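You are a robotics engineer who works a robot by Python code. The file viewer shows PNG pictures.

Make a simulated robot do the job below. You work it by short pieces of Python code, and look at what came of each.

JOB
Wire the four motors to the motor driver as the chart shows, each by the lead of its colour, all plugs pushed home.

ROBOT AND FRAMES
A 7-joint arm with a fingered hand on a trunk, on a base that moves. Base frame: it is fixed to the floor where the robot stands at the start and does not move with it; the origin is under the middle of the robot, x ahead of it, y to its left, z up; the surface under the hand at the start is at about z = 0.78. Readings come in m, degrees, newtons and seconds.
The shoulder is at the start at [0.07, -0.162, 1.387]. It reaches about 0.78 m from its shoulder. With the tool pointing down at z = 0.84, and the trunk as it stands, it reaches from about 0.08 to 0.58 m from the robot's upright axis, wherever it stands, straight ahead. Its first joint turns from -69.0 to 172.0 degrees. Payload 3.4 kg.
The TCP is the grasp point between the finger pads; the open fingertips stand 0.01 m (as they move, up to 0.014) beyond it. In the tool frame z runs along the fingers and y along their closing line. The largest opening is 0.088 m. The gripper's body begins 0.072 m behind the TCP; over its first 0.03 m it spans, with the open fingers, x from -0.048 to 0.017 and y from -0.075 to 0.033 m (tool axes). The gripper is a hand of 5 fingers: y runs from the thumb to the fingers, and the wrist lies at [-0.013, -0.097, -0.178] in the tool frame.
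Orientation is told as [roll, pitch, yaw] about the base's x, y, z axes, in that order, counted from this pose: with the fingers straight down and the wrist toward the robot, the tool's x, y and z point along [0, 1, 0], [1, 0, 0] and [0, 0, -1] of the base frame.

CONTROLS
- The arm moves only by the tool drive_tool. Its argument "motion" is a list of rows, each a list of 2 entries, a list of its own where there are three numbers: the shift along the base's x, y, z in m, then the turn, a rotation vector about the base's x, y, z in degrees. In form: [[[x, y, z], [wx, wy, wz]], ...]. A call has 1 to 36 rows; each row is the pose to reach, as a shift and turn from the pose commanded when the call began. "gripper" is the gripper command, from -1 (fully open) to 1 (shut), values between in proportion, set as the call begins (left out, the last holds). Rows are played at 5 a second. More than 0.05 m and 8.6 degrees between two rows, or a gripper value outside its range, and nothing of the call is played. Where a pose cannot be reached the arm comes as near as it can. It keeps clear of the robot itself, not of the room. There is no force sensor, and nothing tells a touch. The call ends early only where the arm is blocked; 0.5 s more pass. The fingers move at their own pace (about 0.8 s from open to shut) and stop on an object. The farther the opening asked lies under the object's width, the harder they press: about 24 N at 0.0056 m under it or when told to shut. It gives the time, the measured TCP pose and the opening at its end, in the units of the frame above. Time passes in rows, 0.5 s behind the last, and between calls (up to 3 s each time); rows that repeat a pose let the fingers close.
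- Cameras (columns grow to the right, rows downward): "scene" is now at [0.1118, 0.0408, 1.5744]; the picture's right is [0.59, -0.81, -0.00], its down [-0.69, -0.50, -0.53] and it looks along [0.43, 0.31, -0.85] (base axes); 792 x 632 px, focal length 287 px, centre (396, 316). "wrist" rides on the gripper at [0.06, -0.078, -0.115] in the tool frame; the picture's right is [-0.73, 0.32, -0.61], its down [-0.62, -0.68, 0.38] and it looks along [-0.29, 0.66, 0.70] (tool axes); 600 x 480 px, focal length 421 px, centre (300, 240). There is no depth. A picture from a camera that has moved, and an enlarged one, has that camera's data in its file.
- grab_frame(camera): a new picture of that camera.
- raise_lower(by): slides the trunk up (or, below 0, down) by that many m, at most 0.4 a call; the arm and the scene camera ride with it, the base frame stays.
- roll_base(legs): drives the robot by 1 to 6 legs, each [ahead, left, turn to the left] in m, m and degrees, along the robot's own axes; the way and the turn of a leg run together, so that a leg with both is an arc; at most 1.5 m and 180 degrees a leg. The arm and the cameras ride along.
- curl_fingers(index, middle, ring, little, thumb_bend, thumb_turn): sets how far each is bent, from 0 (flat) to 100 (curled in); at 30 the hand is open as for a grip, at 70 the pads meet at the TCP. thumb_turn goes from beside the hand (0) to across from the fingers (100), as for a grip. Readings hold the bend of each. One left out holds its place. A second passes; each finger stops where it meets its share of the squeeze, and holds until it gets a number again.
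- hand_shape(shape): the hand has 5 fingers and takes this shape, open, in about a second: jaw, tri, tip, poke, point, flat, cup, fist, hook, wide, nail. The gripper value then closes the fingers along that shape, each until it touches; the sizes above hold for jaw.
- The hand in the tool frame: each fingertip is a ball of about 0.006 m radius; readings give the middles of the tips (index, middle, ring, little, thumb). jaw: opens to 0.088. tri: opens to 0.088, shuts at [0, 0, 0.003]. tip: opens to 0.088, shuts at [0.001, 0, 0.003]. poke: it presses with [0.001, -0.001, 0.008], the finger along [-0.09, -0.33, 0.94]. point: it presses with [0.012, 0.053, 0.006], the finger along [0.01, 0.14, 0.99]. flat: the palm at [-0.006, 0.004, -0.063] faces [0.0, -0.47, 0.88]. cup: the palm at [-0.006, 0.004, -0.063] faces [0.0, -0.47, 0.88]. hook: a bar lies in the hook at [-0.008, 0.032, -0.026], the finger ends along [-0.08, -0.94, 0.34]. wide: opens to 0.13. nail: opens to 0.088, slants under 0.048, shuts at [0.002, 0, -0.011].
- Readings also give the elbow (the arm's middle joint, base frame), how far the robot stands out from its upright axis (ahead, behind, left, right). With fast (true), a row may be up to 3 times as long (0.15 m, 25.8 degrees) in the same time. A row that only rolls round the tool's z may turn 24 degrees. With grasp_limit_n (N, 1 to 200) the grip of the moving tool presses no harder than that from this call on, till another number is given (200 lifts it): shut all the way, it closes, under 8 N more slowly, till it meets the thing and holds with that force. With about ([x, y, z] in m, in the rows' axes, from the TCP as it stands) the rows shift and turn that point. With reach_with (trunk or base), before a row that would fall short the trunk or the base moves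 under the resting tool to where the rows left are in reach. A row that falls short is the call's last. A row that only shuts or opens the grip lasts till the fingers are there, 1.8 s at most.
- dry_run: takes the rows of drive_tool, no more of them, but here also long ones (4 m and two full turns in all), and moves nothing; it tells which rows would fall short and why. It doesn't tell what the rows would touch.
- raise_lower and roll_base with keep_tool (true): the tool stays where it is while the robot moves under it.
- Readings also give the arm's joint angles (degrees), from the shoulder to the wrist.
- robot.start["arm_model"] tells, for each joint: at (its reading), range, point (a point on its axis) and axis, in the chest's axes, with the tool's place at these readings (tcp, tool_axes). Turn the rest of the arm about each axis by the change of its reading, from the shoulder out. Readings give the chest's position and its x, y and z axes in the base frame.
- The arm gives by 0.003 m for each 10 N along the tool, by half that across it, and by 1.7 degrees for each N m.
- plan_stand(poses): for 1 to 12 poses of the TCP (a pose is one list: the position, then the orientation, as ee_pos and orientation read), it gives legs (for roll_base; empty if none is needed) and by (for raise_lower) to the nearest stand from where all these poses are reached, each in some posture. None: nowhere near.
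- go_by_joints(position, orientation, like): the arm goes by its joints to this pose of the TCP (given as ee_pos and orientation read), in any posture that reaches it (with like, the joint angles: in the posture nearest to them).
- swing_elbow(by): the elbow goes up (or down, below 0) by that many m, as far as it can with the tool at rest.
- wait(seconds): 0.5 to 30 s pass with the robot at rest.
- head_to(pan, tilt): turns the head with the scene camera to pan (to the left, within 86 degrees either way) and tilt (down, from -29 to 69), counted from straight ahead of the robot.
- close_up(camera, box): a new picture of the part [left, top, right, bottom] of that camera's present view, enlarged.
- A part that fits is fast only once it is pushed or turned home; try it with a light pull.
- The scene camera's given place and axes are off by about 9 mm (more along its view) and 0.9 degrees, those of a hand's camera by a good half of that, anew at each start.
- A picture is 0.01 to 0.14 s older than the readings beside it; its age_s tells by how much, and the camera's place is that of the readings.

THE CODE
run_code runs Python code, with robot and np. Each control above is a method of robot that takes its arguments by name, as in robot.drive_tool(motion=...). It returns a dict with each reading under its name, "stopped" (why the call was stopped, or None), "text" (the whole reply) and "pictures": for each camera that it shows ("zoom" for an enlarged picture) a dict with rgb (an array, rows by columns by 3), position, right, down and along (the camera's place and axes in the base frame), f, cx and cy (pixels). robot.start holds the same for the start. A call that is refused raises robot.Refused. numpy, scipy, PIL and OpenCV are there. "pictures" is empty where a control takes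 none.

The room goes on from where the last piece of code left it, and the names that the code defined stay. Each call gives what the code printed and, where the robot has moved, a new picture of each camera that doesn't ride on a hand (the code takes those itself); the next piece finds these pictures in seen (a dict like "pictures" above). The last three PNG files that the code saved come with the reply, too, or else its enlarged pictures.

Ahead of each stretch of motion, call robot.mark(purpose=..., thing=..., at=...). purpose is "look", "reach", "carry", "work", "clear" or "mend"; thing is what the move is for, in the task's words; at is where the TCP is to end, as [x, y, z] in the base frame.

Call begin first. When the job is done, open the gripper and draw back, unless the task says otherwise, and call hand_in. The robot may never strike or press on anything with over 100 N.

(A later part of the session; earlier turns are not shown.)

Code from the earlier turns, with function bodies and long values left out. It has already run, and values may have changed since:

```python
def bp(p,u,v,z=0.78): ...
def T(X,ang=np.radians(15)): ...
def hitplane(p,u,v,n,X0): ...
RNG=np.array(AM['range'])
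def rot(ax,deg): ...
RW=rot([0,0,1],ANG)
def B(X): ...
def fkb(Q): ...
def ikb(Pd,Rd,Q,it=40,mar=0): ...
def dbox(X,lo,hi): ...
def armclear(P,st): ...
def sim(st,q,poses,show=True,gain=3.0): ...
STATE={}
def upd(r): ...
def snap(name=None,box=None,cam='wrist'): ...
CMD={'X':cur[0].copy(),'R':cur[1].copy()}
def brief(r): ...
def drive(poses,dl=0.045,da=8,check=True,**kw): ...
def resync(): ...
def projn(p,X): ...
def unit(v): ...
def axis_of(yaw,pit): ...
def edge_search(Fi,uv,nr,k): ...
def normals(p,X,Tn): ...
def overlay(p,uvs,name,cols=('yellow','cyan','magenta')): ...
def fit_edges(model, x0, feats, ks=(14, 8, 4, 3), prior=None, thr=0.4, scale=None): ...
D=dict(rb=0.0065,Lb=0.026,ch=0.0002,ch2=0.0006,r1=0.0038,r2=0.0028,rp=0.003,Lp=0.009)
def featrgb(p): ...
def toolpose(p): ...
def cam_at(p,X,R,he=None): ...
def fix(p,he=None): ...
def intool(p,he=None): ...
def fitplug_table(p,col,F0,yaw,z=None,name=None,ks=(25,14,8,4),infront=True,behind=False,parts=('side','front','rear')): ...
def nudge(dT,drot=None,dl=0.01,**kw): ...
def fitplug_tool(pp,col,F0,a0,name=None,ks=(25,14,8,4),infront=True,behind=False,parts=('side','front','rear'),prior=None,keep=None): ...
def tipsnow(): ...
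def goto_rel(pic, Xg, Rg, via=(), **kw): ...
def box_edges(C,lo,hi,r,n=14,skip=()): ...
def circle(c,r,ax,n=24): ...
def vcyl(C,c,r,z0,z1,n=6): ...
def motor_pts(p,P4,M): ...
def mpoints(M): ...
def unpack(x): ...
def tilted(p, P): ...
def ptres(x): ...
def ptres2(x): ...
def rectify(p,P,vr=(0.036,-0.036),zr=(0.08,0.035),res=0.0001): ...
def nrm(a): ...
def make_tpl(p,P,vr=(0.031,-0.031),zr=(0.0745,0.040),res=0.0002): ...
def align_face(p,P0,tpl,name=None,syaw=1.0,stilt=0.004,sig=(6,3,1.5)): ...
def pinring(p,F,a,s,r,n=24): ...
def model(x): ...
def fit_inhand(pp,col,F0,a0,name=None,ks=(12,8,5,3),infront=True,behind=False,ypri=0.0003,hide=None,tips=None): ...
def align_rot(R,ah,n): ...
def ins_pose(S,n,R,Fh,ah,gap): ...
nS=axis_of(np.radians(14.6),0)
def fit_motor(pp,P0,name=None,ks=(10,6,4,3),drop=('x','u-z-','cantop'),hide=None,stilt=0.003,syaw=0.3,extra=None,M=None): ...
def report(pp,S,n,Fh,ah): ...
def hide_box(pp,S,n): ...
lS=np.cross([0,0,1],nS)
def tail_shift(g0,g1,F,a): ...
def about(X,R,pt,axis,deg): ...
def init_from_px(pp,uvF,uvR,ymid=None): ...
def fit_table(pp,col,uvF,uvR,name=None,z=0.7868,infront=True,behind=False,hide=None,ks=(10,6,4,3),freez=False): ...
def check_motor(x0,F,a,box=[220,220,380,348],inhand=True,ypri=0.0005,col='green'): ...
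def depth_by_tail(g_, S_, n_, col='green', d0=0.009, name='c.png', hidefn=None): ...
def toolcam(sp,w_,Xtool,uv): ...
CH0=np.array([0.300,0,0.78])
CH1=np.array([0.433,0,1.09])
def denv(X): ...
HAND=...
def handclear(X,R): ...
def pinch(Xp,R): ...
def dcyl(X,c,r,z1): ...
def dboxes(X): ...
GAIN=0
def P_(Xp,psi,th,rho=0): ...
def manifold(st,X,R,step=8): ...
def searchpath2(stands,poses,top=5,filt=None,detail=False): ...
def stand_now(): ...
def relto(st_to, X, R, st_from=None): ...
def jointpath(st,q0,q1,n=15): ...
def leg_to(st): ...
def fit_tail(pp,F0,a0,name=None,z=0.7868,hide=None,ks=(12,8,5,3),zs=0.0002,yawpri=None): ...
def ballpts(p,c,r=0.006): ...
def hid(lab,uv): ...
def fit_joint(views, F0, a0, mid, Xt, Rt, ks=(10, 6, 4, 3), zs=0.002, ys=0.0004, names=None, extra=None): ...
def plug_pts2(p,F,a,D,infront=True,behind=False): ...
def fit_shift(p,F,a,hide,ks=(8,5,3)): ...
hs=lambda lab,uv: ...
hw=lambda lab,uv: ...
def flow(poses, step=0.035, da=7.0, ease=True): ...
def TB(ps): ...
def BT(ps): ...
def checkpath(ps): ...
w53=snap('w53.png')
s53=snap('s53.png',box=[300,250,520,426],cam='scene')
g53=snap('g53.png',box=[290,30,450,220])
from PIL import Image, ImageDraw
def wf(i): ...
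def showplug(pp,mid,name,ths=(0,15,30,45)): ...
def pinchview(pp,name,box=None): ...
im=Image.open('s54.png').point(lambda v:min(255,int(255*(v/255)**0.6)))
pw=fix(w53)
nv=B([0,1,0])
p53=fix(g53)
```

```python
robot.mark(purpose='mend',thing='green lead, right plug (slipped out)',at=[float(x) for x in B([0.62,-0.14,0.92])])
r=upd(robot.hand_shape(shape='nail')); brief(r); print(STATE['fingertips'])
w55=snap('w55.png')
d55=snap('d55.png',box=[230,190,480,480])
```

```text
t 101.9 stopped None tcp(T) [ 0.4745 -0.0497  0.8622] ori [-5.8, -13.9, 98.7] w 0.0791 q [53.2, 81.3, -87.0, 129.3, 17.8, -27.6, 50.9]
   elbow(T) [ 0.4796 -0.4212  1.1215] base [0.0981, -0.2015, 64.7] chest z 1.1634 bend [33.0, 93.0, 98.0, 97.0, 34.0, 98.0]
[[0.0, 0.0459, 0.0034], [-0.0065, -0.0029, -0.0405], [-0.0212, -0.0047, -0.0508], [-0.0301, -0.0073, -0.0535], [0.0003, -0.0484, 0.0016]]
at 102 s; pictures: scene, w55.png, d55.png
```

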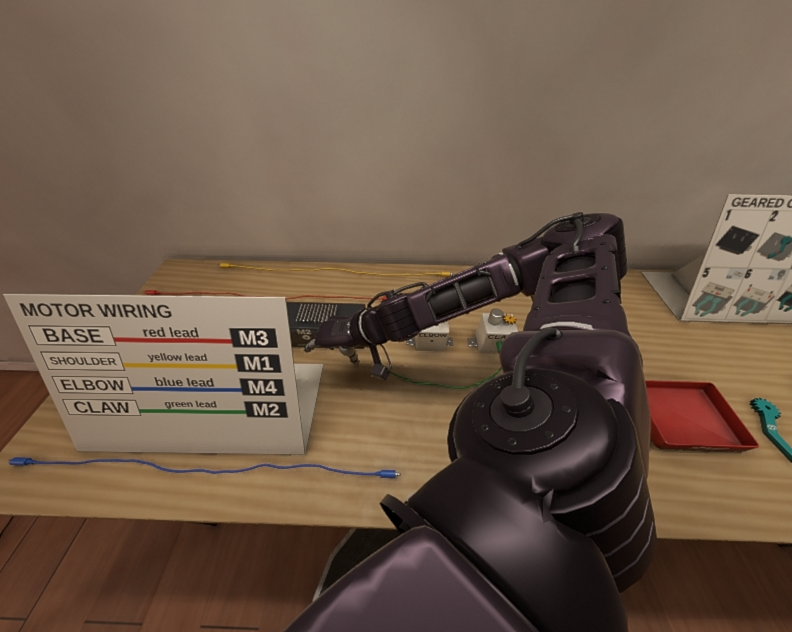

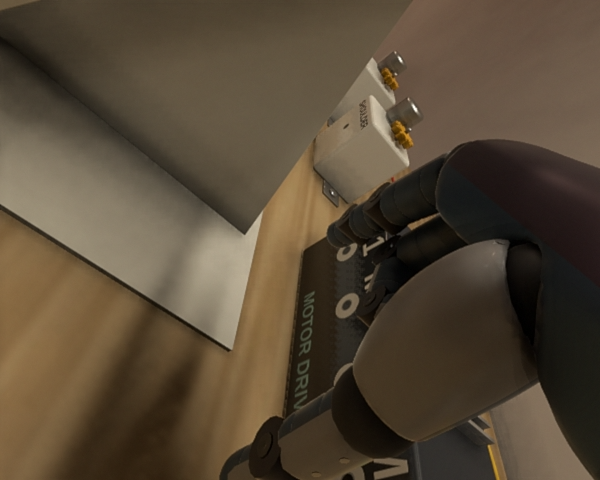

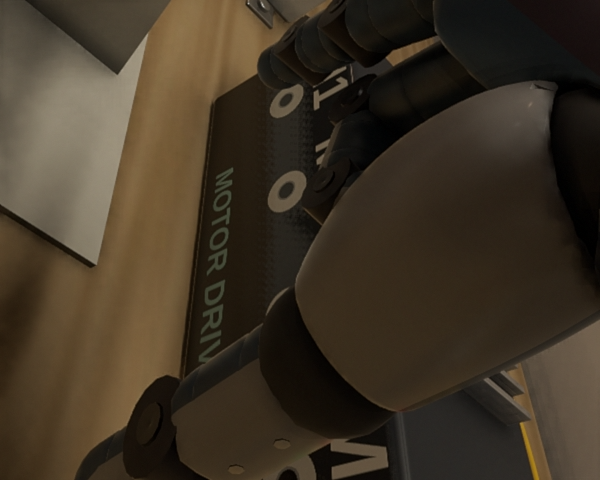

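```python
d55a=snap(None,box=[270,220,410,332]); d55b=snap(None,box=[265,320,405,432]); d55c=snap(None,box=[300,400,460,480])
for p_ in (d55a,d55b,d55c): print(p_['rgb'].shape,p_['f'])
print(nS,lS, T(nS))
```

```text
(480, 600, 3) 1803.5
(480, 600, 3) 1803.5
(480, 600, 3) 1578.1
[0.9677 0.2521 0.    ] [-0.2521  0.9677  0.    ] [ 1.    -0.007  0.   ]
at 102 s; pictures: 312_zoom.png, 313_zoom.png, 314_zoom.png
```

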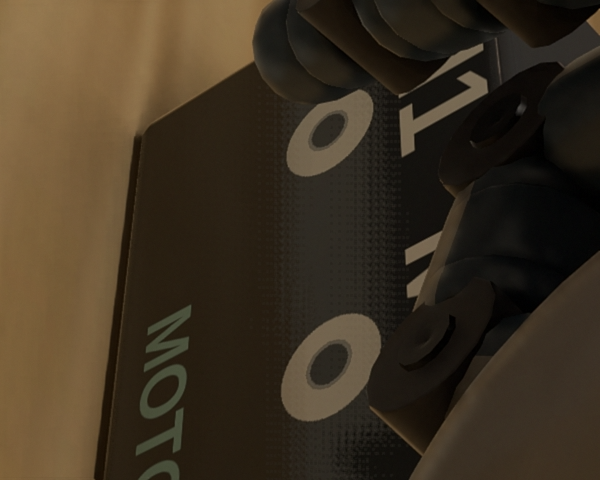

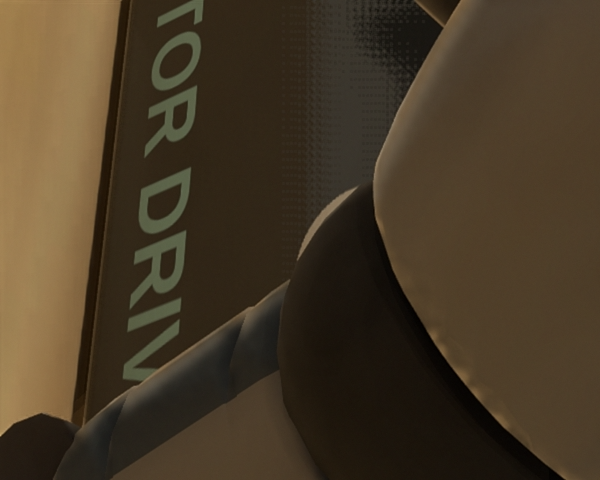

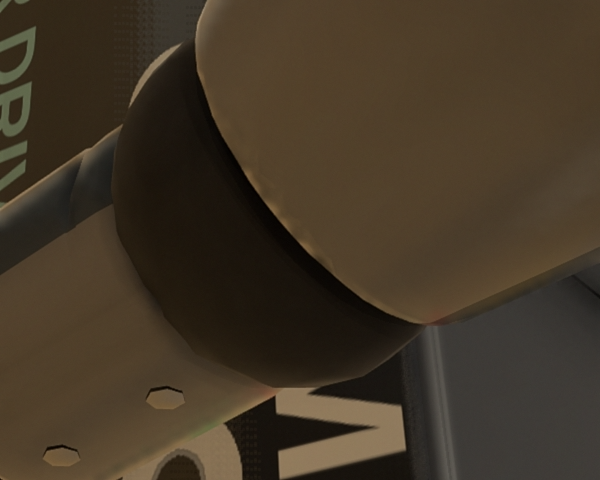

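```python
def dchart(X):
    e1=(CH1-CH0); L=np.linalg.norm(e1); e1=e1/L; n=np.array([e1[2],0,-e1[0]])
    Y=np.stack([(X-CH0)@e1,X[...,1],(X-CH0)@n],-1)
    d=dbox(Y,[0,-0.012,0],[L,0.416,0.004])
    nb=unit(np.array([0.156,0,0.045])); w=np.maximum((X-np.array([0.49,0,0.783]))@nb,-(X-CH0)@n); w=np.maximum(w,X[...,2]-1.06)
    s=np.maximum(0.072-X[...,1],X[...,1]-0.333)
    return np.minimum(d,np.where((w>0)&(s>0),np.hypot(w,s),np.maximum(w,s)))
way=[P_([0.50,-0.11,0.90],-22,8,9),P_([0.575,-0.20,0.925],-55,12,2),P_([0.61,-0.24,0.925],-68,14,0)]
path=flow(TB(way)); checkpath(path)
r=drive(path,dl=0.049,da=8.5,gripper=1-2*0.03/0.088)
w56=snap('w56.png'); s56=snap('s56.png',box=[330,270,470,382],cam='scene')
```

```text
13 rows; end q [ 60. 100. -78. 127.  42. -67.  66.] margin 4 armclear 0.108 err 0.0000 {'cam': 117, 'bar': 133, 'little': 55, 'palm': 80, 'fing': 50}
t 105.5 stopped None tcp(T) [ 0.6102 -0.2393  0.9263] ori [-13.9, 0.2, 36.8] w 0.0306 q [57.9, 100.0, -74.9, 128.4, 42.7, -68.5, 67.1]
   elbow(T) [ 0.4333 -0.4878  1.1784] base [0.0981, -0.2015, 64.7] chest z 1.1594 bend [67.0, 93.0, 95.0, 96.0, 48.0, 100.0]
at 105 s; pictures: scene, w56.png, s56.png
```

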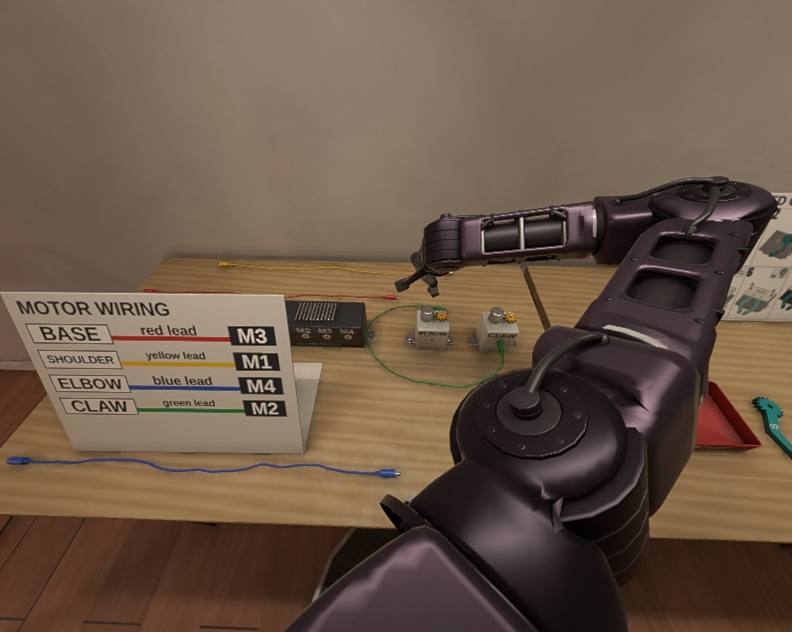

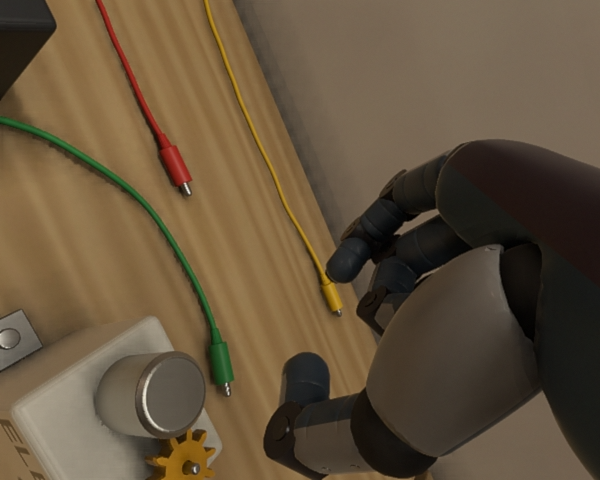

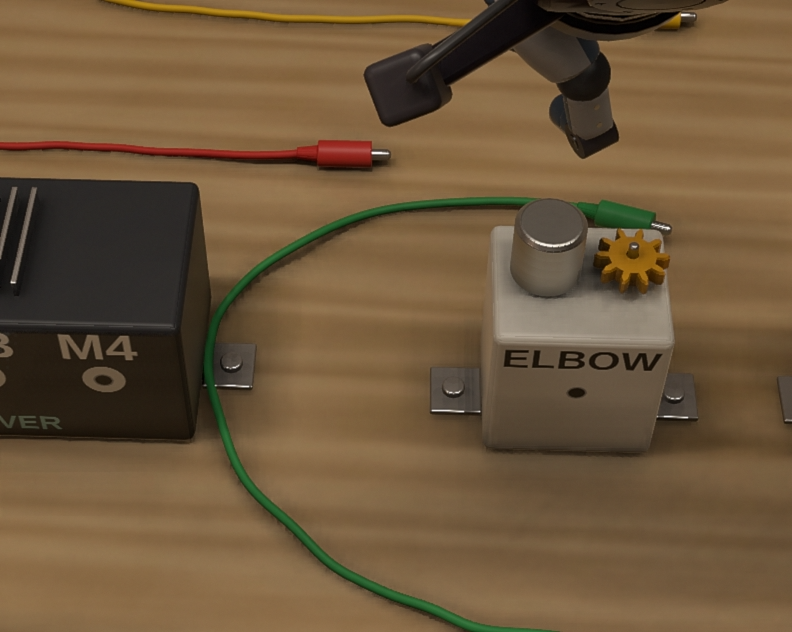

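```python
def px2zoom(pz,pfull,uv):
    k=pz['f']/pfull['f']; return ((uv[0]-pfull['cx'])*k+pz['cx'],(uv[1]-pfull['cy'])*k+pz['cy'])
def fit_at(pfull,uvF,uvR,name=None,half=62,infront=True,hide=None,z=0.7872):
    c=(np.array(uvF)+np.array(uvR))/2; h=half*0.8
    x0=int(np.clip(c[0]-half,0,600-2*half)); y0=int(np.clip(c[1]-h,0,480-2*h))
    pz=snap(None,box=[x0,y0,x0+2*half,y0+2*h]); pp=fix(pz)
    F=bp(pp,*px2zoom(pz,pfull,uvF),z); a=unit(F-bp(pp,*px2zoom(pz,pfull,uvR),z))
    F,a=fit_tail(pz,F,a,name,z=z,hide=hide); return F,a,pz
Fg,ag,g56=fit_at(w56,(224,378),(218,345),'og.png')
Fr,ar,r56=fit_at(w56,(182,179),(169,148),'or.png')
Fy,ay,y56=fit_at(w56,(336,308),(326,283),'oy.png',hide=lambda lab,uv:uv[:,1]<195)
```

```text
F(T) [ 0.6661 -0.3006  0.7856] psi -108.3 med 0.35
F(T) [ 0.7136 -0.1655  0.7802] psi -91.1 med 0.88
F(T) [ 0.8204 -0.3326  0.7794] psi -91.2 med 0.25
at 105 s; pictures: og.png, or.png, oy.png
```

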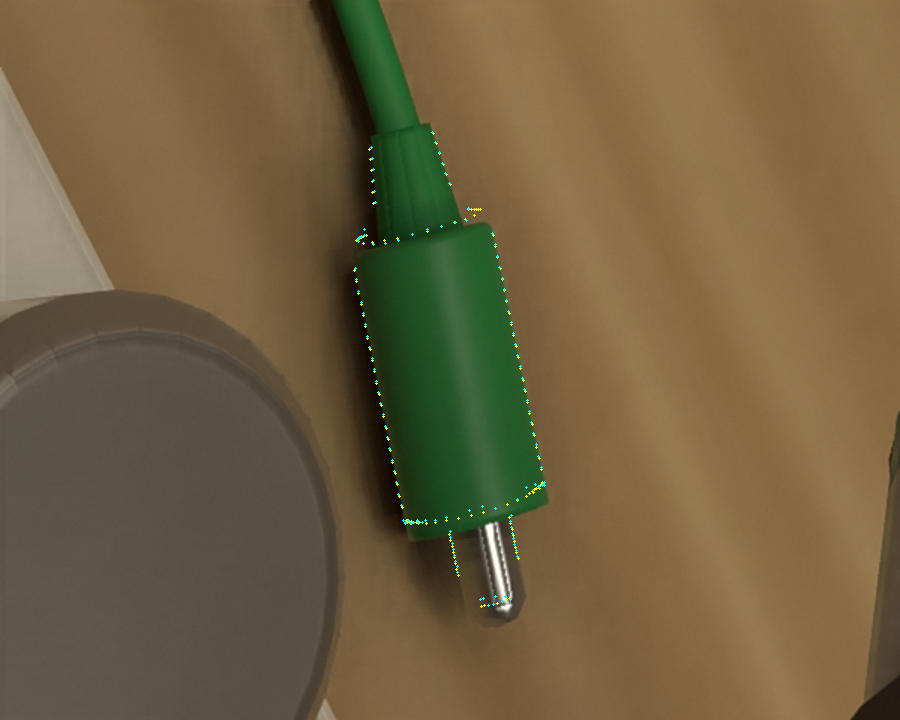

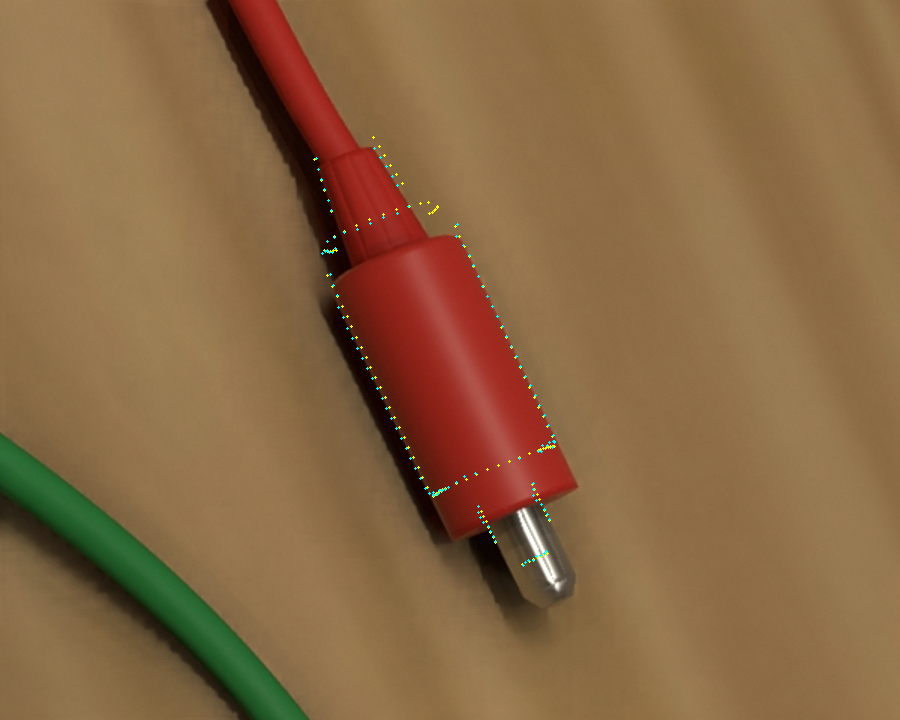

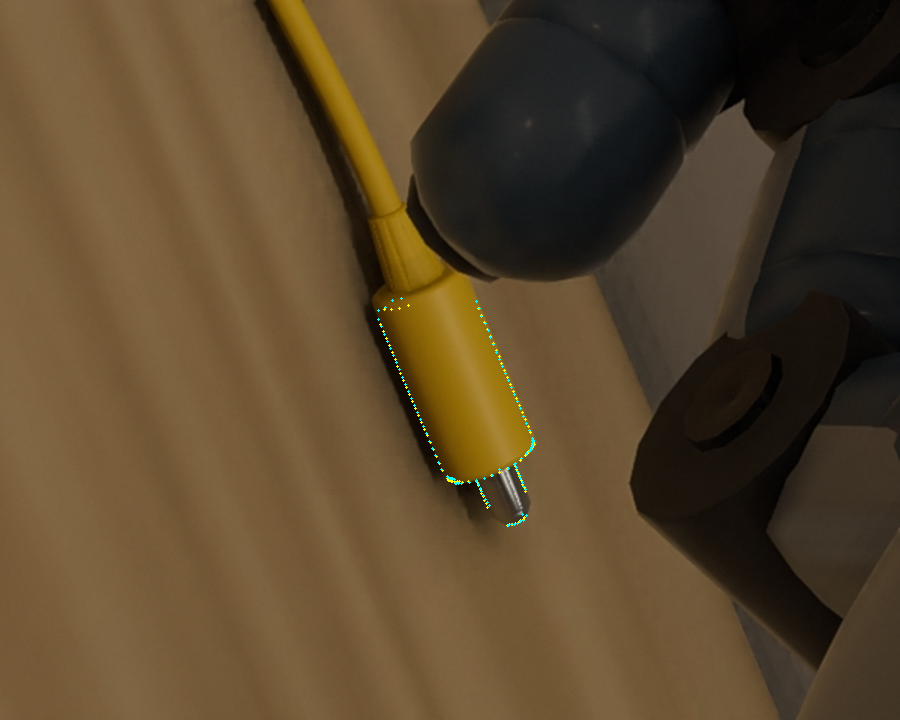

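```python
def fit_flat(pp,F0,a0,name=None,z=0.7872,hide=None,ks=(14,8,5,3),starts=(-0.004,-0.002,0,0.002,0.004)):
    p=fix(pp) if pp.get('cam')=='wrist' else pp
    Fi=featrgb(p); best=None
    for ds in starts:
        F1=np.array(F0)+ds*a0; F1[2]=z; C=np.array(p['position'])
        inf=(C-F1)@a0>0.01; beh=(C-F1)@a0<-0.026
        X,Tn,lab=plug_pts2(p,F1,a0,D,inf,beh); m=np.ones(len(X),bool) if hide is None else ~hide(lab,projn(p,X))
        def model(x):
            X,Tn,lab=plug_pts2(p,np.array([x[0],x[1],z]),axis_of(x[2],0),D,inf,beh); return [(p,X[m],Tn[m])]
        x,obs,s=fit_edges(model,[F1[0],F1[1],np.arctan2(a0[1],a0[0])],[Fi],ks=ks,thr=0.25)
        _,X,Tn=model(x)[0]; uv,nr=normals(p,X,Tn); t,gm=edge_search(Fi,uv,nr,2); sc=np.minimum(gm,6).mean()
        if best is None or sc>best[0]: best=(sc,x,obs,s,X)
    sc,x,obs,s,X=best
    if name: overlay(p,[projn(p,X),obs[0][0][obs[0][2]]],name)
    F=np.array([x[0],x[1],z]); print('F(T)',T(F),'psi',(np.degrees(x[2])-15).round(1),'med',np.median(abs(s.fun)).round(2),'score',sc.round(2))
    return F,axis_of(x[2],0)
def onz(pp,F,z=0.7872):
    p=fix(pp); return bp(p,*projn(p,F)[0],z)
Fg,ag=fit_flat(g56,onz(g56,Fg),ag,'og.png')
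Fr,ar=fit_flat(r56,onz(r56,Fr)+0.003*ar,ar,'or.png')
Fy,ay=fit_flat(y56,onz(y56,Fy),ay,'oy.png',hide=lambda lab,uv:(uv[:,1]<195)&(uv[:,0]>270))
```

```text
F(T) [ 0.6645 -0.3011  0.7872] psi -108.5 med 0.54 score 4.56
F(T) [ 0.7075 -0.1702  0.7872] psi -90.4 med 0.39 score 5.06
F(T) [ 0.8101 -0.3275  0.7872] psi -92.1 med 0.75 score 5.31
at 105 s; pictures: og.png, or.png, oy.png
```

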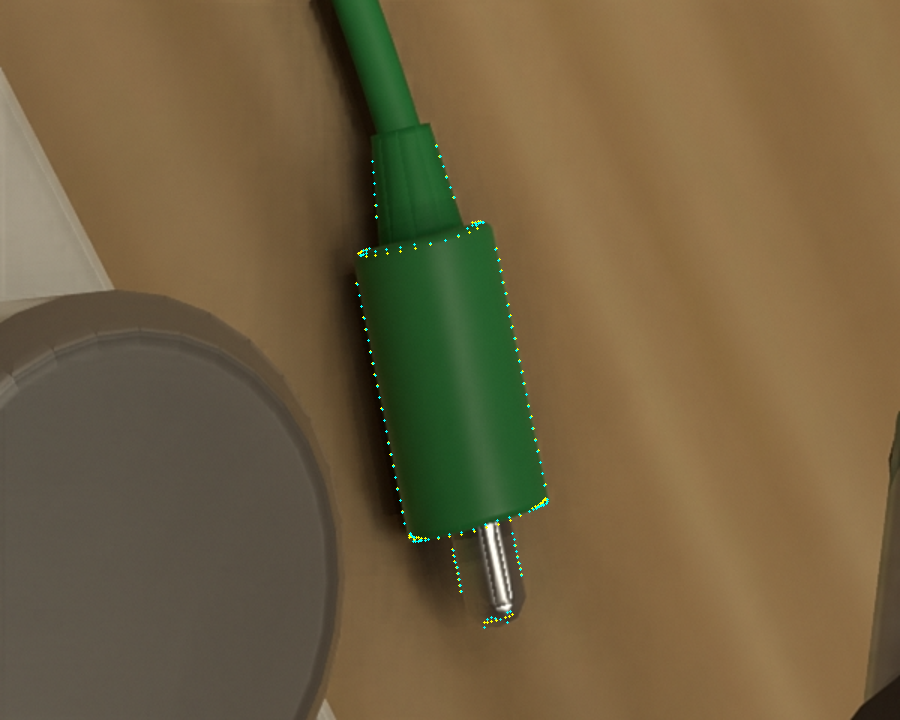

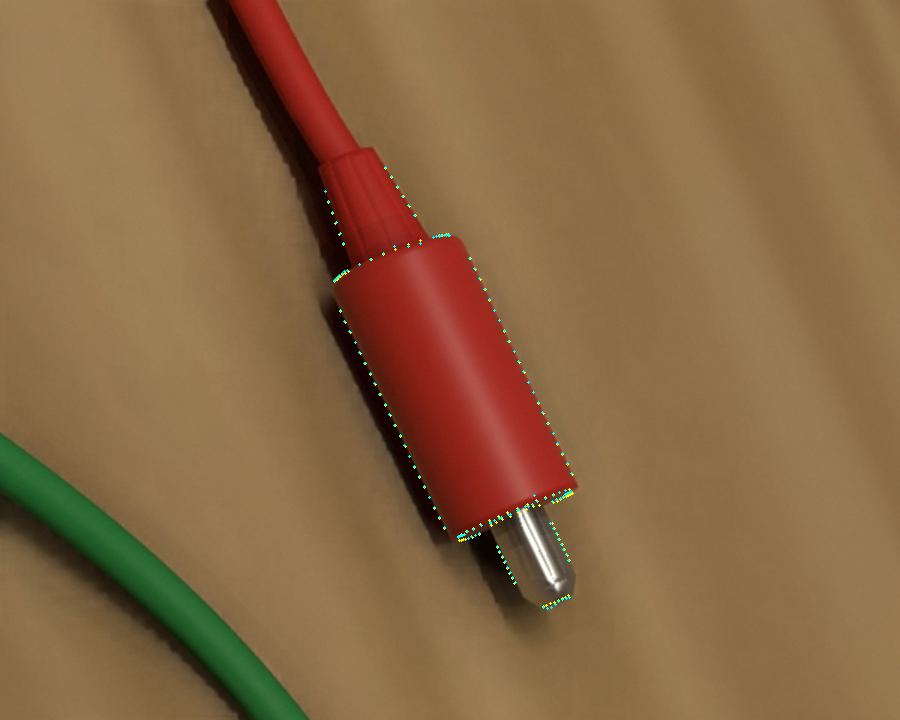

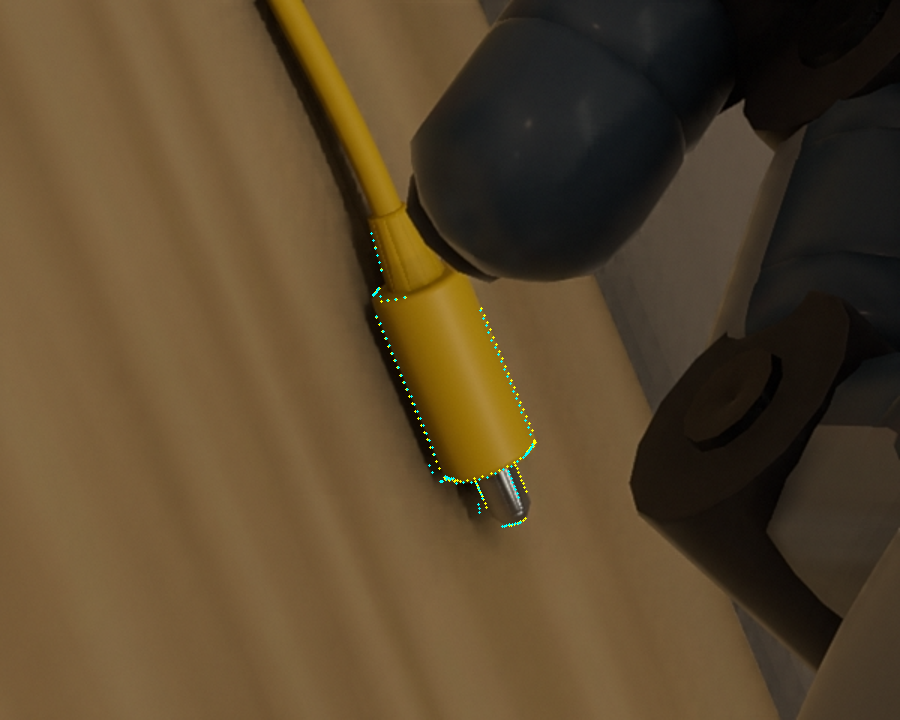

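```python
PT_=np.array([0.0015,-0.001,-0.0108])
HAND['fing']=[([0.004,0.034,-0.028],0.008),([0.001,-0.036,-0.02],0.009),([0.003,0.02,-0.018],0.008)]
Xp=T(Fg-0.031*ag); print(Xp)
for th in (22,28):
  for dl_ in (0,6):
    Pg=P_([Xp[0],Xp[1],0.786],-108.5-dl_,th,0); print(th,dl_,Pg[0].round(4),handclear(*Pg))
th=28; ps=-114
way=[P_([0.65,-0.255,0.885],-95,22,0),P_([Xp[0],Xp[1],0.815],ps,th,0),P_([Xp[0],Xp[1],0.786],ps,th,0),
     P_([0.675,-0.255,0.83],-108,th,0),P_([0.66,-0.19,0.885],-75,th,0),P_([0.57,-0.15,0.89],-35,th,5),P_([0.49,-0.08,0.85],-10,th,10),P_([0.49,0.026,0.826],-5,th,10),P_([0.52,0.026,0.826],-5,th,10)]
sim(stand_now(),STATE['joint angles'],way,gain=0)
for w_ in way: print(handclear(*w_))
print(RNG.T)
```

```text
[ 0.6743 -0.2717  0.7872]
22 0 [ 0.6736 -0.2772  0.7765] {'cam': 38, 'bar': 45, 'little': 25, 'palm': 1, 'fing': 4}
22 6 [ 0.673  -0.2771  0.7765] {'cam': 35, 'bar': 52, 'little': 25, 'palm': 6, 'fing': 4}
28 0 [ 0.6733 -0.2781  0.7772] {'cam': 30, 'bar': 50, 'little': 27, 'palm': 4, 'fing': 4}
28 6 [ 0.6726 -0.278   0.7772] {'cam': 30, 'bar': 51, 'little': 27, 'palm': 8, 'fing': 4}
   [ 0.6505 -0.2605  0.8755] [ 57.  85. -78. 110.  40. -81.  82.] mar 0 clear 0.073 err 0.0453 elbow [ 0.47 -0.43  1.14]
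   [ 0.6727 -0.278   0.8062] [ 66.  71. -98.  86.  47. -81.  92.] mar 0 clear 0.026 err 0.0606 elbow [ 0.5  -0.37  1.11]
   [ 0.6727 -0.278   0.7772] [  65.   68. -102.   81.   48.  -81.   94.] mar 0 clear 0.011 err 0.0174 elbow [ 0.5  -0.35  1.1 ]
   [ 0.674  -0.2614  0.8212] [  76.   71. -108.   90.   47.  -81.   91.] mar 0 clear 0.022 err 0.0392 elbow [ 0.5  -0.36  1.12]
   [ 0.6626 -0.1959  0.8762] [  93.   76. -118.  108.   37.  -80.   74.] mar 0 clear 0.044 err 0.0325 elbow [ 0.5  -0.38  1.15]
   [ 0.5763 -0.1522  0.8813] [  91.   87. -122.  133.   13.  -64.   60.] mar 2 clear 0.085 err 0.0 elbow [ 0.47 -0.44  1.15]
   [ 0.4967 -0.0786  0.8415] [  81.   76. -128.  135.  -12.  -56.   69.] mar 9 clear 0.103 err 0.0 elbow [ 0.49 -0.39  1.13]
   [0.4966 0.028  0.8175] [  80.   55. -124.  120.   -5.  -55.   72.] mar 12 clear 0.029 err 0.0 elbow [ 0.51 -0.28  1.11]
   [0.5266 0.028  0.8175] [  82.   57. -124.  115.   -4.  -48.   71.] mar 23 clear 0.039 err 0.0 elbow [ 0.52 -0.29  1.12]
{'cam': 90, 'bar': 94, 'little': 64, 'palm': 32, 'fing': 14}
{'cam': 38, 'bar': 59, 'little': 55, 'palm': 21, 'fing': 30}
{'cam': 29, 'bar': 51, 'little': 27, 'palm': 8, 'fing': 4}
{'cam': 39, 'bar': 56, 'little': 60, 'palm': 29, 'fing': 29}
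{'cam': 78, 'bar': 95, 'little': 81, 'palm': 58, 'fing': 40}
{'cam': 136, 'bar': 141, 'little': 74, 'palm': 66, 'fing': 41}
{'cam': 107, 'bar': 121, 'little': 39, 'palm': 65, 'fing': 48}
{'cam': 28, 'bar': 50, 'little': 28, 'palm': 13, 'fing': 9}
{'cam': 50, 'bar': 71, 'little': 1, 'palm': 27, 'fing': 20}
[[ -66.  -23. -147.    2. -164.  -81. -172.]
 [ 170.  147.  147.  144.  164.   81.  172.]]
at 105 s; pictures: none, as the robot has not moved
```

```python
import time
print(GAIN, stand_now())
def ins_(v,th,rho,psi=-5): return [P_([0.492,v,0.826],psi,th,rho),P_([0.522,v,0.826],psi,th,rho)]
def green_way(th,rho=10):
    return [P_([Xp[0],Xp[1],0.83],-114,th,0),P_([Xp[0],Xp[1],0.786],-114,th,0),P_([0.675,-0.255,0.83],-108,th,0),P_([0.66,-0.19,0.875],-75,th,0),P_([0.57,-0.16,0.88],-35,th,5),P_([0.49,-0.08,0.85],-10,th,rho)]+ins_(0.026,th,rho)
s0=stand_now()
t0=time.time()
print('same stand, other heights')
res=searchpath2([(s0[0],s0[1],s0[2],z) for z in (1.10,1.16,1.22,1.28,1.34,1.40)],green_way(28),top=6)
print(time.time()-t0)
```

```text
0 (np.float64(0.042605285970799676), np.float64(-0.22002420232180456), 49.7, 1.1594)
same stand, other heights
[ 0.0426 -0.22   49.7     1.28  ] mar 17 at [0, 5] clear 0.035 err 0.0 [[27, 7, 50, 65, -58, -66, 26], [1, 3, 9, 92, 23, -43, -59]]
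[ 0.0426 -0.22   49.7     1.22  ] mar 7 at [4, 5] clear 0.031 err 0.0 [[31, 3, 54, 78, -59, -71, 13], [5, -8, 21, 105, 19, -60, -70]]
[ 0.0426 -0.22   49.7     1.16  ] mar 0 at [4, 2] clear 0.035 err 0.002 [[97, 67, -138, 87, 58, -79, 99], [92, 51, -139, 114, -8, -49, 84]]
[ 0.0426 -0.22   49.7     1.1   ] mar 0 at [3, 1] clear 0.035 err 0.0059 [[-57, 144, -14, 94, 90, -46, 106], [-63, 143, 15, 122, -9, -49, 107]]
1.5238561630249023
at 105 s; pictures: none, as the robot has not moved
```

```python
Xr=T(Fr-0.031*ar); Xy=T(Fy-0.031*ay); print(Xr,Xy)
print('red pickup')
for th in (15,22,28):
    for dl_ in (0,6,12):
        print(th,dl_,[handclear(*P_([Xr[0],Xr[1],0.786],-90.4-dl_,th,rho))['cam'] for rho in (0,-4)],handclear(*P_([Xr[0],Xr[1],0.786],-90.4-dl_,th,0)))
print('M1')
for th in (15,20,25,28):
    for rho in (0,15,25,35):
        a=handclear(*P_([0.545-0.031-0.011,0.073,0.825],-5,th,rho)); b=handclear(*P_([0.545-0.031,0.073,0.825],-5,th,rho))
        print(th,rho,{k:min(a[k],b[k]) for k in a})
print('M2')
for th in (20,28):
    for rho in (0,10,20):
        a=handclear(*P_([0.545-0.031-0.025,0.026,0.825],-5,th,rho)); b=handclear(*P_([0.545-0.031,0.026,0.825],-5,th,rho))
        print(th,rho,{k:min(a[k],b[k]) for k in a})
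```

```text
[ 0.7077 -0.1392  0.7872] [ 0.8112 -0.2966  0.7872]
red pickup
15 0 [10, 17] {'cam': 10, 'bar': 14, 'little': 23, 'palm': 14, 'fing': 5}
15 6 [18, 26] {'cam': 18, 'bar': 18, 'little': 23, 'palm': 13, 'fing': 5}
15 12 [24, 33] {'cam': 24, 'bar': 24, 'little': 23, 'palm': 13, 'fing': 5}
22 0 [5, 11] {'cam': 5, 'bar': 6, 'little': 25, 'palm': 8, 'fing': 4}
22 6 [7, 16] {'cam': 7, 'bar': 13, 'little': 25, 'palm': 10, 'fing': 4}
22 12 [18, 26] {'cam': 18, 'bar': 22, 'little': 25, 'palm': 12, 'fing': 4}
28 0 [-3, -1] {'cam': -3, 'bar': 1, 'little': 27, 'palm': 5, 'fing': 4}
28 6 [4, 10] {'cam': 4, 'bar': 11, 'little': 27, 'palm': 8, 'fing': 4}
28 12 [15, 22] {'cam': 15, 'bar': 21, 'little': 27, 'palm': 12, 'fing': 4}
M1
15 0 {'cam': 22, 'bar': 49, 'little': -5, 'palm': 12, 'fing': 17}
15 15 {'cam': 30, 'bar': 57, 'little': -4, 'palm': 12, 'fing': 18}
15 25 {'cam': 41, 'bar': 65, 'little': -3, 'palm': 12, 'fing': 18}
15 35 {'cam': 51, 'bar': 68, 'little': -3, 'palm': 11, 'fing': 19}
20 0 {'cam': 17, 'bar': 44, 'little': -2, 'palm': 8, 'fing': 15}
20 15 {'cam': 25, 'bar': 52, 'little': 0, 'palm': 8, 'fing': 17}
20 25 {'cam': 35, 'bar': 59, 'little': 0, 'palm': 8, 'fing': 18}
20 35 {'cam': 45, 'bar': 63, 'little': 0, 'palm': 7, 'fing': 18}
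25 0 {'cam': 14, 'bar': 40, 'little': 2, 'palm': 3, 'fing': 14}
25 15 {'cam': 21, 'bar': 48, 'little': 3, 'palm': 4, 'fing': 16}
25 25 {'cam': 30, 'bar': 55, 'little': 4, 'palm': 4, 'fing': 17}
25 35 {'cam': 39, 'bar': 57, 'little': 4, 'palm': 3, 'fing': 18}
28 0 {'cam': 12, 'bar': 39, 'little': 4, 'palm': 1, 'fing': 13}
28 15 {'cam': 20, 'bar': 46, 'little': 6, 'palm': 1, 'fing': 15}
28 25 {'cam': 27, 'bar': 53, 'little': 6, 'palm': 1, 'fing': 16}
28 35 {'cam': 36, 'bar': 53, 'little': 6, 'palm': 0, 'fing': 17}
M2
20 0 {'cam': 21, 'bar': 43, 'little': -2, 'palm': 7, 'fing': 6}
20 10 {'cam': 32, 'bar': 56, 'little': -1, 'palm': 15, 'fing': 10}
20 20 {'cam': 44, 'bar': 68, 'little': 0, 'palm': 24, 'fing': 14}
28 0 {'cam': 18, 'bar': 38, 'little': 4, 'palm': 6, 'fing': 5}
28 10 {'cam': 28, 'bar': 50, 'little': 5, 'palm': 13, 'fing': 8}
28 20 {'cam': 37, 'bar': 60, 'little': 6, 'palm': 22, 'fing': 12}
at 105 s; pictures: none, as the robot has not moved
```

```python
def red_way(th=26,rho=10):
    return [P_([0.49,0.0,0.88],-12,th,rho),P_([0.60,-0.13,0.905],-55,th,3),P_([Xr[0],Xr[1],0.85],-100,th,0),P_([Xr[0],Xr[1],0.786],-100,th,0),P_([0.70,-0.14,0.87],-95,th,0),P_([0.62,-0.15,0.90],-55,th,3),P_([0.49,-0.09,0.86],-12,th,rho)]+ins_(-0.021,th,rho)
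def yel_way(th=25,rho=15):
    return [P_([0.49,-0.04,0.88],-12,th,10),P_([0.64,-0.17,0.91],-55,th,3),P_([Xy[0],Xy[1],0.84],-98,th,0),P_([Xy[0],Xy[1],0.786],-98,th,0),P_([0.78,-0.25,0.87],-90,th,0),P_([0.64,-0.10,0.915],-45,th,3),P_([0.50,0.02,0.89],-10,th,rho),P_([0.502,0.073,0.83],-5,th,rho),P_([0.52,0.073,0.826],-5,th,rho)]
full=green_way(28)+red_way()+yel_way()
t0=time.time()
print('same stand'); res=searchpath2([(s0[0],s0[1],s0[2],z) for z in (1.16,1.22,1.26,1.30,1.34)],full,top=4)
print('others')
sts=[(0.04,v,h,z) for v in (-0.3,-0.22,-0.14,-0.06) for h in (30,50,70,85) for z in (1.2,1.26,1.32)]
res2=searchpath2(sts,full,top=10); print(time.time()-t0)
```

```text
same stand
[ 0.0426 -0.22   49.7     1.16  ] mar 0 at [4, 2] clear 0.016 err 0.002 [[97, 67, -138, 87, 58, -79, 99], [89, 46, -135, 108, -11, -45, 91]]
others
none
1.367901086807251
at 105 s; pictures: none, as the robot has not moved
```

```python
def showman(st,ps,step=14,minmar=-1):
    Q=manifold(st,*ps,step=step)
    if not len(Q): print('none'); return Q
    p,R,P,A=fkb(Q); cl,W=armclear(P,st); mar=np.minimum(Q-RNG[:,0],RNG[:,1]-Q).min(1)
    for i in np.lexsort((W[:,3,1],Q[:,2]>-20 )):
        if mar[i]>minmar: print('  ',Q[i].round().astype(int),'mar',round(mar[i]),'clear',round(cl[i],3),'elbow',W[i,3].round(2))
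    return Q
for z in (1.16,1.22,1.28):
    print(z); showman((s0[0],s0[1],s0[2],z),P_([Xp[0],Xp[1],0.786],-114,26,0),minmar=3)
```

```text
1.16
   [  84   65 -131   82 -124   74  -78] mar 7 clear 0.008 elbow [ 0.51 -0.33  1.13]
   [  85   65 -131   82   56  -74  102] mar 7 clear 0.008 elbow [ 0.51 -0.33  1.13]
   [  29    5   49   82  127   77 -167] mar 4 clear 0.008 elbow [ 0.35 -0.18  0.9 ]
   [ 41  -2  67  82 -67 -63   4] mar 18 clear 0.008 elbow [ 0.36 -0.12  0.93]
   [ 91  12 142  82 148 -11  84] mar 5 clear 0.008 elbow [ 0.46 -0.09  1.14]
   [  90   11  141   82  -27   11 -100] mar 6 clear 0.008 elbow [ 0.46 -0.09  1.14]
   [  89    9  138   82  -12   10 -114] mar 9 clear 0.008 elbow [ 0.46 -0.08  1.13]
   [  87    8  136   82    4   10 -127] mar 11 clear 0.008 elbow [ 0.45 -0.08  1.13]
   [  86    7  133   82   20   10 -141] mar 14 clear 0.008 elbow [ 0.45 -0.08  1.12]
   [  85    6  132   82 -151  -11   32] mar 13 clear 0.008 elbow [ 0.44 -0.07  1.11]
   [  84    5  130   82   36   12 -154] mar 17 clear 0.007 elbow [ 0.44 -0.07  1.11]
   [ 58  -5  93  82 -84 -42  -3] mar 18 clear 0.003 elbow [ 0.38 -0.07  1.  ]
   [  83    4  128   82 -136  -13   19] mar 19 clear 0.002 elbow [ 0.44 -0.07  1.1 ]
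   [  82    3  126   82   51   14 -166] mar 6 clear -0.002 elbow [ 0.43 -0.06  1.1 ]
   [  80    2  123   82 -120  -17    8] mar 24 clear -0.005 elbow [ 0.43 -0.06  1.09]
   [  74   -1  116   82 -106  -23    0] mar 22 clear -0.009 elbow [ 0.41 -0.06  1.07]
1.22
   [ 50  62 -90  71  43 -77  95] mar 4 clear 0.008 elbow [ 0.49 -0.34  1.11]
   [  55   62  -98   71 -135   75  -83] mar 6 clear 0.008 elbow [ 0.49 -0.33  1.12]
   [  60   61 -107   71   49  -73   99] mar 8 clear 0.008 elbow [ 0.5  -0.33  1.13]
   [  64   60 -114   71 -129   71  -79] mar 10 clear 0.008 elbow [ 0.5  -0.32  1.14]
   [  73   58 -130   71   58  -66  105] mar 15 clear 0.008 elbow [ 0.51 -0.3   1.15]
   [  73   58 -130   71 -122   66  -75] mar 15 clear 0.008 elbow [ 0.51 -0.3   1.15]
   [  27    6   51   71  125   68 -158] mar 13 clear 0.008 elbow [ 0.35 -0.19  0.96]
   [ 28   5  53  71 -56 -67  21] mar 14 clear 0.008 elbow [ 0.35 -0.18  0.96]
   [  42   -2   77   71  106   51 -168] mar 4 clear 0.008 elbow [ 0.36 -0.12  0.99]
   [ 43  -2  79  71 -76 -49  12] mar 21 clear 0.008 elbow [ 0.36 -0.12  1.  ]
   [  78   11  140   71  -10   13 -109] mar 7 clear 0.008 elbow [ 0.45 -0.1   1.14]
   [  76    9  137   71    6   13 -122] mar 10 clear 0.008 elbow [ 0.45 -0.09  1.13]
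   [  75    7  133   71 -158  -13   45] mar 6 clear 0.008 elbow [ 0.44 -0.09  1.12]
   [  75    7  133   71   22   13 -135] mar 14 clear 0.008 elbow [ 0.44 -0.09  1.12]
   [  72    5  129   71 -142  -15   33] mar 18 clear 0.008 elbow [ 0.43 -0.09  1.11]
   [  72    5  129   71   38   15 -147] mar 18 clear 0.008 elbow [ 0.43 -0.09  1.11]
   [ 59  -1 104  71 -98 -31  10] mar 22 clear 0.008 elbow [ 0.39 -0.08  1.05]
   [  69    3  123   71 -126  -18   22] mar 24 clear 0.008 elbow [ 0.42 -0.08  1.1 ]
   [  69    3  123   71   54   18 -158] mar 14 clear 0.008 elbow [ 0.42 -0.08  1.1 ]
   [  65    1  115   71   69   24 -166] mar 6 clear 0.008 elbow [ 0.41 -0.08  1.08]
1.28
   [  27   48  -50   54 -159   75  -98] mar 5 clear 0.008 elbow [ 0.45 -0.32  1.09]
   [ 21  43 -32  54   9 -77  75] mar 4 clear 0.008 elbow [ 0.43 -0.32  1.07]
   [ 30  50 -57  54  25 -74  85] mar 7 clear 0.008 elbow [ 0.45 -0.32  1.1 ]
   [  33   51  -66   54 -150   73  -92] mar 8 clear 0.008 elbow [ 0.46 -0.32  1.11]
   [ 37  52 -74  54  34 -71  90] mar 10 clear 0.008 elbow [ 0.47 -0.31  1.11]
   [  41   52  -83   54 -141   70  -87] mar 11 clear 0.008 elbow [ 0.47 -0.31  1.12]
   [ 45  52 -92  54  43 -68  95] mar 13 clear 0.008 elbow [ 0.48 -0.3   1.13]
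   [  48   52  -97   54 -134   66  -83] mar 15 clear 0.008 elbow [ 0.48 -0.3   1.14]
   [  53   51 -108   54   51  -63   99] mar 18 clear 0.008 elbow [ 0.49 -0.29  1.14]
   [  55   51 -114   54 -126   62  -79] mar 19 clear 0.008 elbow [ 0.49 -0.28  1.15]
   [  61   49 -128   54   62  -57  104] mar 19 clear 0.008 elbow [ 0.49 -0.27  1.16]
   [  62   48 -130   54 -117   57  -76] mar 17 clear 0.008 elbow [ 0.49 -0.27  1.16]
   [  67   45 -144   54   71  -52  107] mar 3 clear 0.008 elbow [ 0.5  -0.25  1.17]
   [ 16  33  -5  54 -11 -77  61] mar 4 clear 0.008 elbow [ 0.4  -0.3   1.04]
   [ 19  20  23  54 -35 -71  47] mar 10 clear 0.008 elbow [ 0.37 -0.26  1.02]
   [  19   20   23   54  145   71 -134] mar 10 clear 0.008 elbow [ 0.37 -0.26  1.02]
   [ 23  13  39  54 -48 -65  39] mar 16 clear 0.008 elbow [ 0.36 -0.22  1.02]
   [  23   12   41   54  130   64 -142] mar 17 clear 0.008 elbow [ 0.36 -0.22  1.02]
   [ 29   8  56  54 -62 -57  33] mar 24 clear 0.008 elbow [ 0.36 -0.19  1.02]
   [  34    5   68   54  107   50 -151] mar 21 clear 0.008 elbow [ 0.37 -0.17  1.03]
   [ 41   3  83  54 -86 -42  28] mar 26 clear 0.008 elbow [ 0.38 -0.14  1.05]
   [  47    3   95   54   82   36 -152] mar 20 clear 0.008 elbow [ 0.39 -0.13  1.07]
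   [  66   14  143   54   -9   19 -105] mar 4 clear 0.008 elbow [ 0.45 -0.13  1.14]
   [  64   11  136   54    7   19 -116] mar 11 clear 0.008 elbow [ 0.44 -0.12  1.13]
   [  53    4  108   54 -114  -29   32] mar 27 clear 0.008 elbow [ 0.4  -0.12  1.09]
   [  62    9  130   54   24   20 -127] mar 17 clear 0.008 elbow [ 0.43 -0.12  1.12]
   [  60    8  126   54 -146  -21   47] mar 18 clear 0.008 elbow [ 0.42 -0.12  1.12]
   [  55    5  114   54   56   26 -145] mar 27 clear 0.008 elbow [ 0.41 -0.12  1.1 ]
   [  59    7  123   54   40   22 -137] mar 24 clear 0.008 elbow [ 0.42 -0.12  1.11]
   [  57    6  118   54 -130  -24   38] mar 29 clear 0.008 elbow [ 0.41 -0.12  1.1 ]
at 105 s; pictures: none, as the robot has not moved
```

```python
def simlift(st0,q,st1,ps,n=8):
    q=np.array(q,float)[None]; mm=999;em=0
    for s in np.linspace(0,1,n+1)[1:]:
        st=np.array(st0)*(1-s)+np.array(st1)*s; Rz=rot([0,0,1],st[2]); o=np.array([st[0],st[1],st[3]])
        q,err,P=ikb(Rz.T@(ps[0]-o),Rz.T@ps[1],q,it=8); mm=min(mm,np.minimum(q[0]-RNG[:,0],RNG[:,1]-q[0]).min()); em=max(em,err[0])
    print('lift ->',q[0].round(),'mar',round(mm),'err',round(em,4)); return q[0]
cur=(T(CMD['X']),RW.T@CMD['R'])
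for z in (1.24,1.28,1.32):
    st=(s0[0],s0[1],s0[2],z); print('chest',z)
    q=simlift(s0,STATE['joint angles'],st,cur)
    sim(st,q,[P_([0.655,-0.255,0.88],-92,20,0)]+green_way(26),gain=0)
```

```text
chest 1.24
lift -> [ 52.  94. -85. 122.  28. -60.  78.] mar 15 err 0.0
   [ 0.6558 -0.2601  0.8704] [ 50.  79. -86. 101.  32. -73.  89.] mar 8 clear 0.068 err 0.0 elbow [ 0.48 -0.41  1.19]
   [ 0.6728 -0.2777  0.821 ] [ 49.  65. -86.  76.  42. -81.  94.] mar 0 clear 0.033 err 0.0 elbow [ 0.49 -0.35  1.14]
   [ 0.6728 -0.2777  0.777 ] [ 46.  59. -87.  66.  41. -75.  95.] mar 3 clear 0.008 err 0.0 elbow [ 0.49 -0.33  1.11]
   [ 0.6741 -0.2611  0.821 ] [ 50.  65. -87.  78.  39. -80.  92.] mar 1 clear 0.018 err 0.0 elbow [ 0.49 -0.35  1.14]
   [ 0.6625 -0.1956  0.866 ] [ 55.  71. -89.  98.  26. -73.  77.] mar 2 clear 0.04 err 0.0 elbow [ 0.49 -0.37  1.17]
   [ 0.576  -0.162   0.8711] [ 49.  81. -96. 121.  -3. -57.  73.] mar 9 clear 0.074 err 0.0 elbow [ 0.47 -0.42  1.19]
   [ 0.4964 -0.0785  0.8413] [ 44.  71. -99. 121. -22. -50.  72.] mar 22 clear 0.093 err 0.0 elbow [ 0.48 -0.39  1.15]
   [0.4983 0.028  0.8173] [ 51.  53. -98. 105. -13. -45.  64.] mar 26 clear 0.033 err 0.0 elbow [ 0.49 -0.3   1.11]
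   [0.5283 0.028  0.8173] [ 52.  54. -98. 101. -11. -39.  64.] mar 39 clear 0.043 err 0.0 elbow [ 0.49 -0.3   1.11]
chest 1.28
lift -> [ 48.  90. -89. 117.  22. -57.  84.] mar 16 err 0.0
   [ 0.6558 -0.2601  0.8704] [ 48.  75. -89.  95.  30. -69.  93.] mar 12 clear 0.068 err 0.0 elbow [ 0.48 -0.4   1.21]
   [ 0.6728 -0.2777  0.821 ] [ 47.  60. -88.  67.  41. -75.  95.] mar 6 clear 0.033 err 0.0 elbow [ 0.49 -0.33  1.16]
   [ 0.6728 -0.2777  0.777 ] [ 43.  52. -88.  54.  41. -68.  94.] mar 9 clear 0.008 err 0.0 elbow [ 0.48 -0.3   1.13]
   [ 0.6741 -0.2611  0.821 ] [ 48.  59. -89.  69.  38. -74.  93.] mar 7 clear 0.018 err 0.0 elbow [ 0.49 -0.33  1.16]
   [ 0.6625 -0.1956  0.866 ] [ 53.  67. -93.  92.  24. -69.  81.] mar 7 clear 0.04 err 0.0 elbow [ 0.49 -0.36  1.19]
   [ 0.576  -0.162   0.8711] [ 47.  76. -99. 114.  -9. -56.  80.] mar 13 clear 0.074 err 0.0 elbow [ 0.48 -0.4   1.21]
   [ 0.4964 -0.0785  0.8413] [  43.   66. -102.  113.  -29.  -49.   79.] mar 26 clear 0.093 err 0.0 elbow [ 0.48 -0.37  1.17]
   [0.4983 0.028  0.8173] [  49.   49. -102.   97.  -20.  -43.   72.] mar 33 clear 0.033 err 0.0 elbow [ 0.48 -0.28  1.13]
   [0.5283 0.028  0.8173] [  50.   50. -101.   92.  -20.  -37.   73.] mar 41 clear 0.043 err 0.0 elbow [ 0.48 -0.29  1.14]
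chest 1.32
lift -> [ 45.  85. -91. 111.  16. -55.  90.] mar 16 err 0.0
   [ 0.6558 -0.2601  0.8704] [ 45.  70. -91.  87.  27. -65.  96.] mar 16 clear 0.068 err 0.0 elbow [ 0.48 -0.38  1.23]
   [ 0.6728 -0.2777  0.821 ] [ 44.  53. -89.  55.  42. -69.  94.] mar 12 clear 0.033 err 0.0 elbow [ 0.48 -0.31  1.17]
   [ 0.6728 -0.2777  0.777 ] [ 41.  43. -89.  36.  43. -60.  90.] mar 16 clear 0.008 err 0.0 elbow [ 0.46 -0.27  1.13]
   [ 0.6741 -0.2611  0.821 ] [ 45.  53. -91.  58.  39. -68.  94.] mar 13 clear 0.018 err 0.0 elbow [ 0.48 -0.31  1.17]
   [ 0.6625 -0.1956  0.866 ] [ 51.  62. -96.  84.  22. -64.  85.] mar 13 clear 0.04 err 0.0 elbow [ 0.49 -0.34  1.21]
   [ 0.576  -0.162   0.8711] [  45.   71. -103.  106.  -14.  -54.   86.] mar 18 clear 0.074 err 0.0 elbow [ 0.48 -0.39  1.23]
   [ 0.4964 -0.0785  0.8413] [  41.   61. -105.  104.  -35.  -48.   86.] mar 28 clear 0.093 err 0.0 elbow [ 0.47 -0.35  1.18]
   [0.4983 0.028  0.8173] [  47.   44. -104.   87.  -27.  -40.   81.] mar 34 clear 0.033 err 0.0 elbow [ 0.47 -0.27  1.15]
   [0.5283 0.028  0.8173] [  48.   45. -104.   82.  -28.  -35.   83.] mar 43 clear 0.043 err 0.0 elbow [ 0.47 -0.27  1.16]
at 105 s; pictures: none, as the robot has not moved
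```

```python
Pg=P_([Xp[0],Xp[1],0.786],-114,27,0)
robot.mark(purpose='mend',thing='green lead, right plug',at=[float(x) for x in B(Pg[0])])
r=upd(robot.raise_lower(by=0.145,keep_tool=True)); brief(r); resync()
path=flow(TB([P_([0.658,-0.257,0.875],-94,21,0),P_([Xp[0],Xp[1],0.816],-114,27,0)])); checkpath(path)
r=drive(path,dl=0.049,da=8.5,gripper=1-2*0.024/0.088)
w57=snap('w57.png'); print(STATE['fingertips'])
```

```text
t 108.1 stopped None tcp(T) [ 0.6099 -0.2392  0.9266] ori [-13.8, 0.1, 36.9] w 0.0306 q [51.7, 86.2, -95.7, 114.4, 17.7, -57.2, 88.9]
   elbow(T) [ 0.4696 -0.4443  1.2715] base [0.0981, -0.2015, 64.7] chest z 1.3063 bend [67.0, 93.0, 95.0, 96.0, 48.0, 100.0]
10 rows; end q [ 47.  52. -94.  54.  44. -68.  95.] margin 13 armclear 0.023 err 0.0000 {'cam': 41, 'bar': 61, 'little': 55, 'palm': 21, 'fing': 17}
t 111.2 stopped None tcp(T) [ 0.6727 -0.2798  0.8074] ori [-27.1, -0.1, -8.6] w 0.0227 q [45.5, 53.4, -91.2, 57.4, 42.1, -70.6, 95.4]
   elbow(T) [ 0.4833 -0.3081  1.1594] base [0.0981, -0.2015, 64.7] chest z 1.3061 bend [70.0, 93.0, 95.0, 96.0, 50.0, 100.0]
[[0.0013, 0.0174, -0.0103], [-0.0065, -0.0029, -0.0405], [-0.0211, -0.0065, -0.0473], [-0.0312, -0.0068, -0.0517], [0.0022, -0.0189, -0.0105]]
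at 111 s; pictures: scene, w57.png
```

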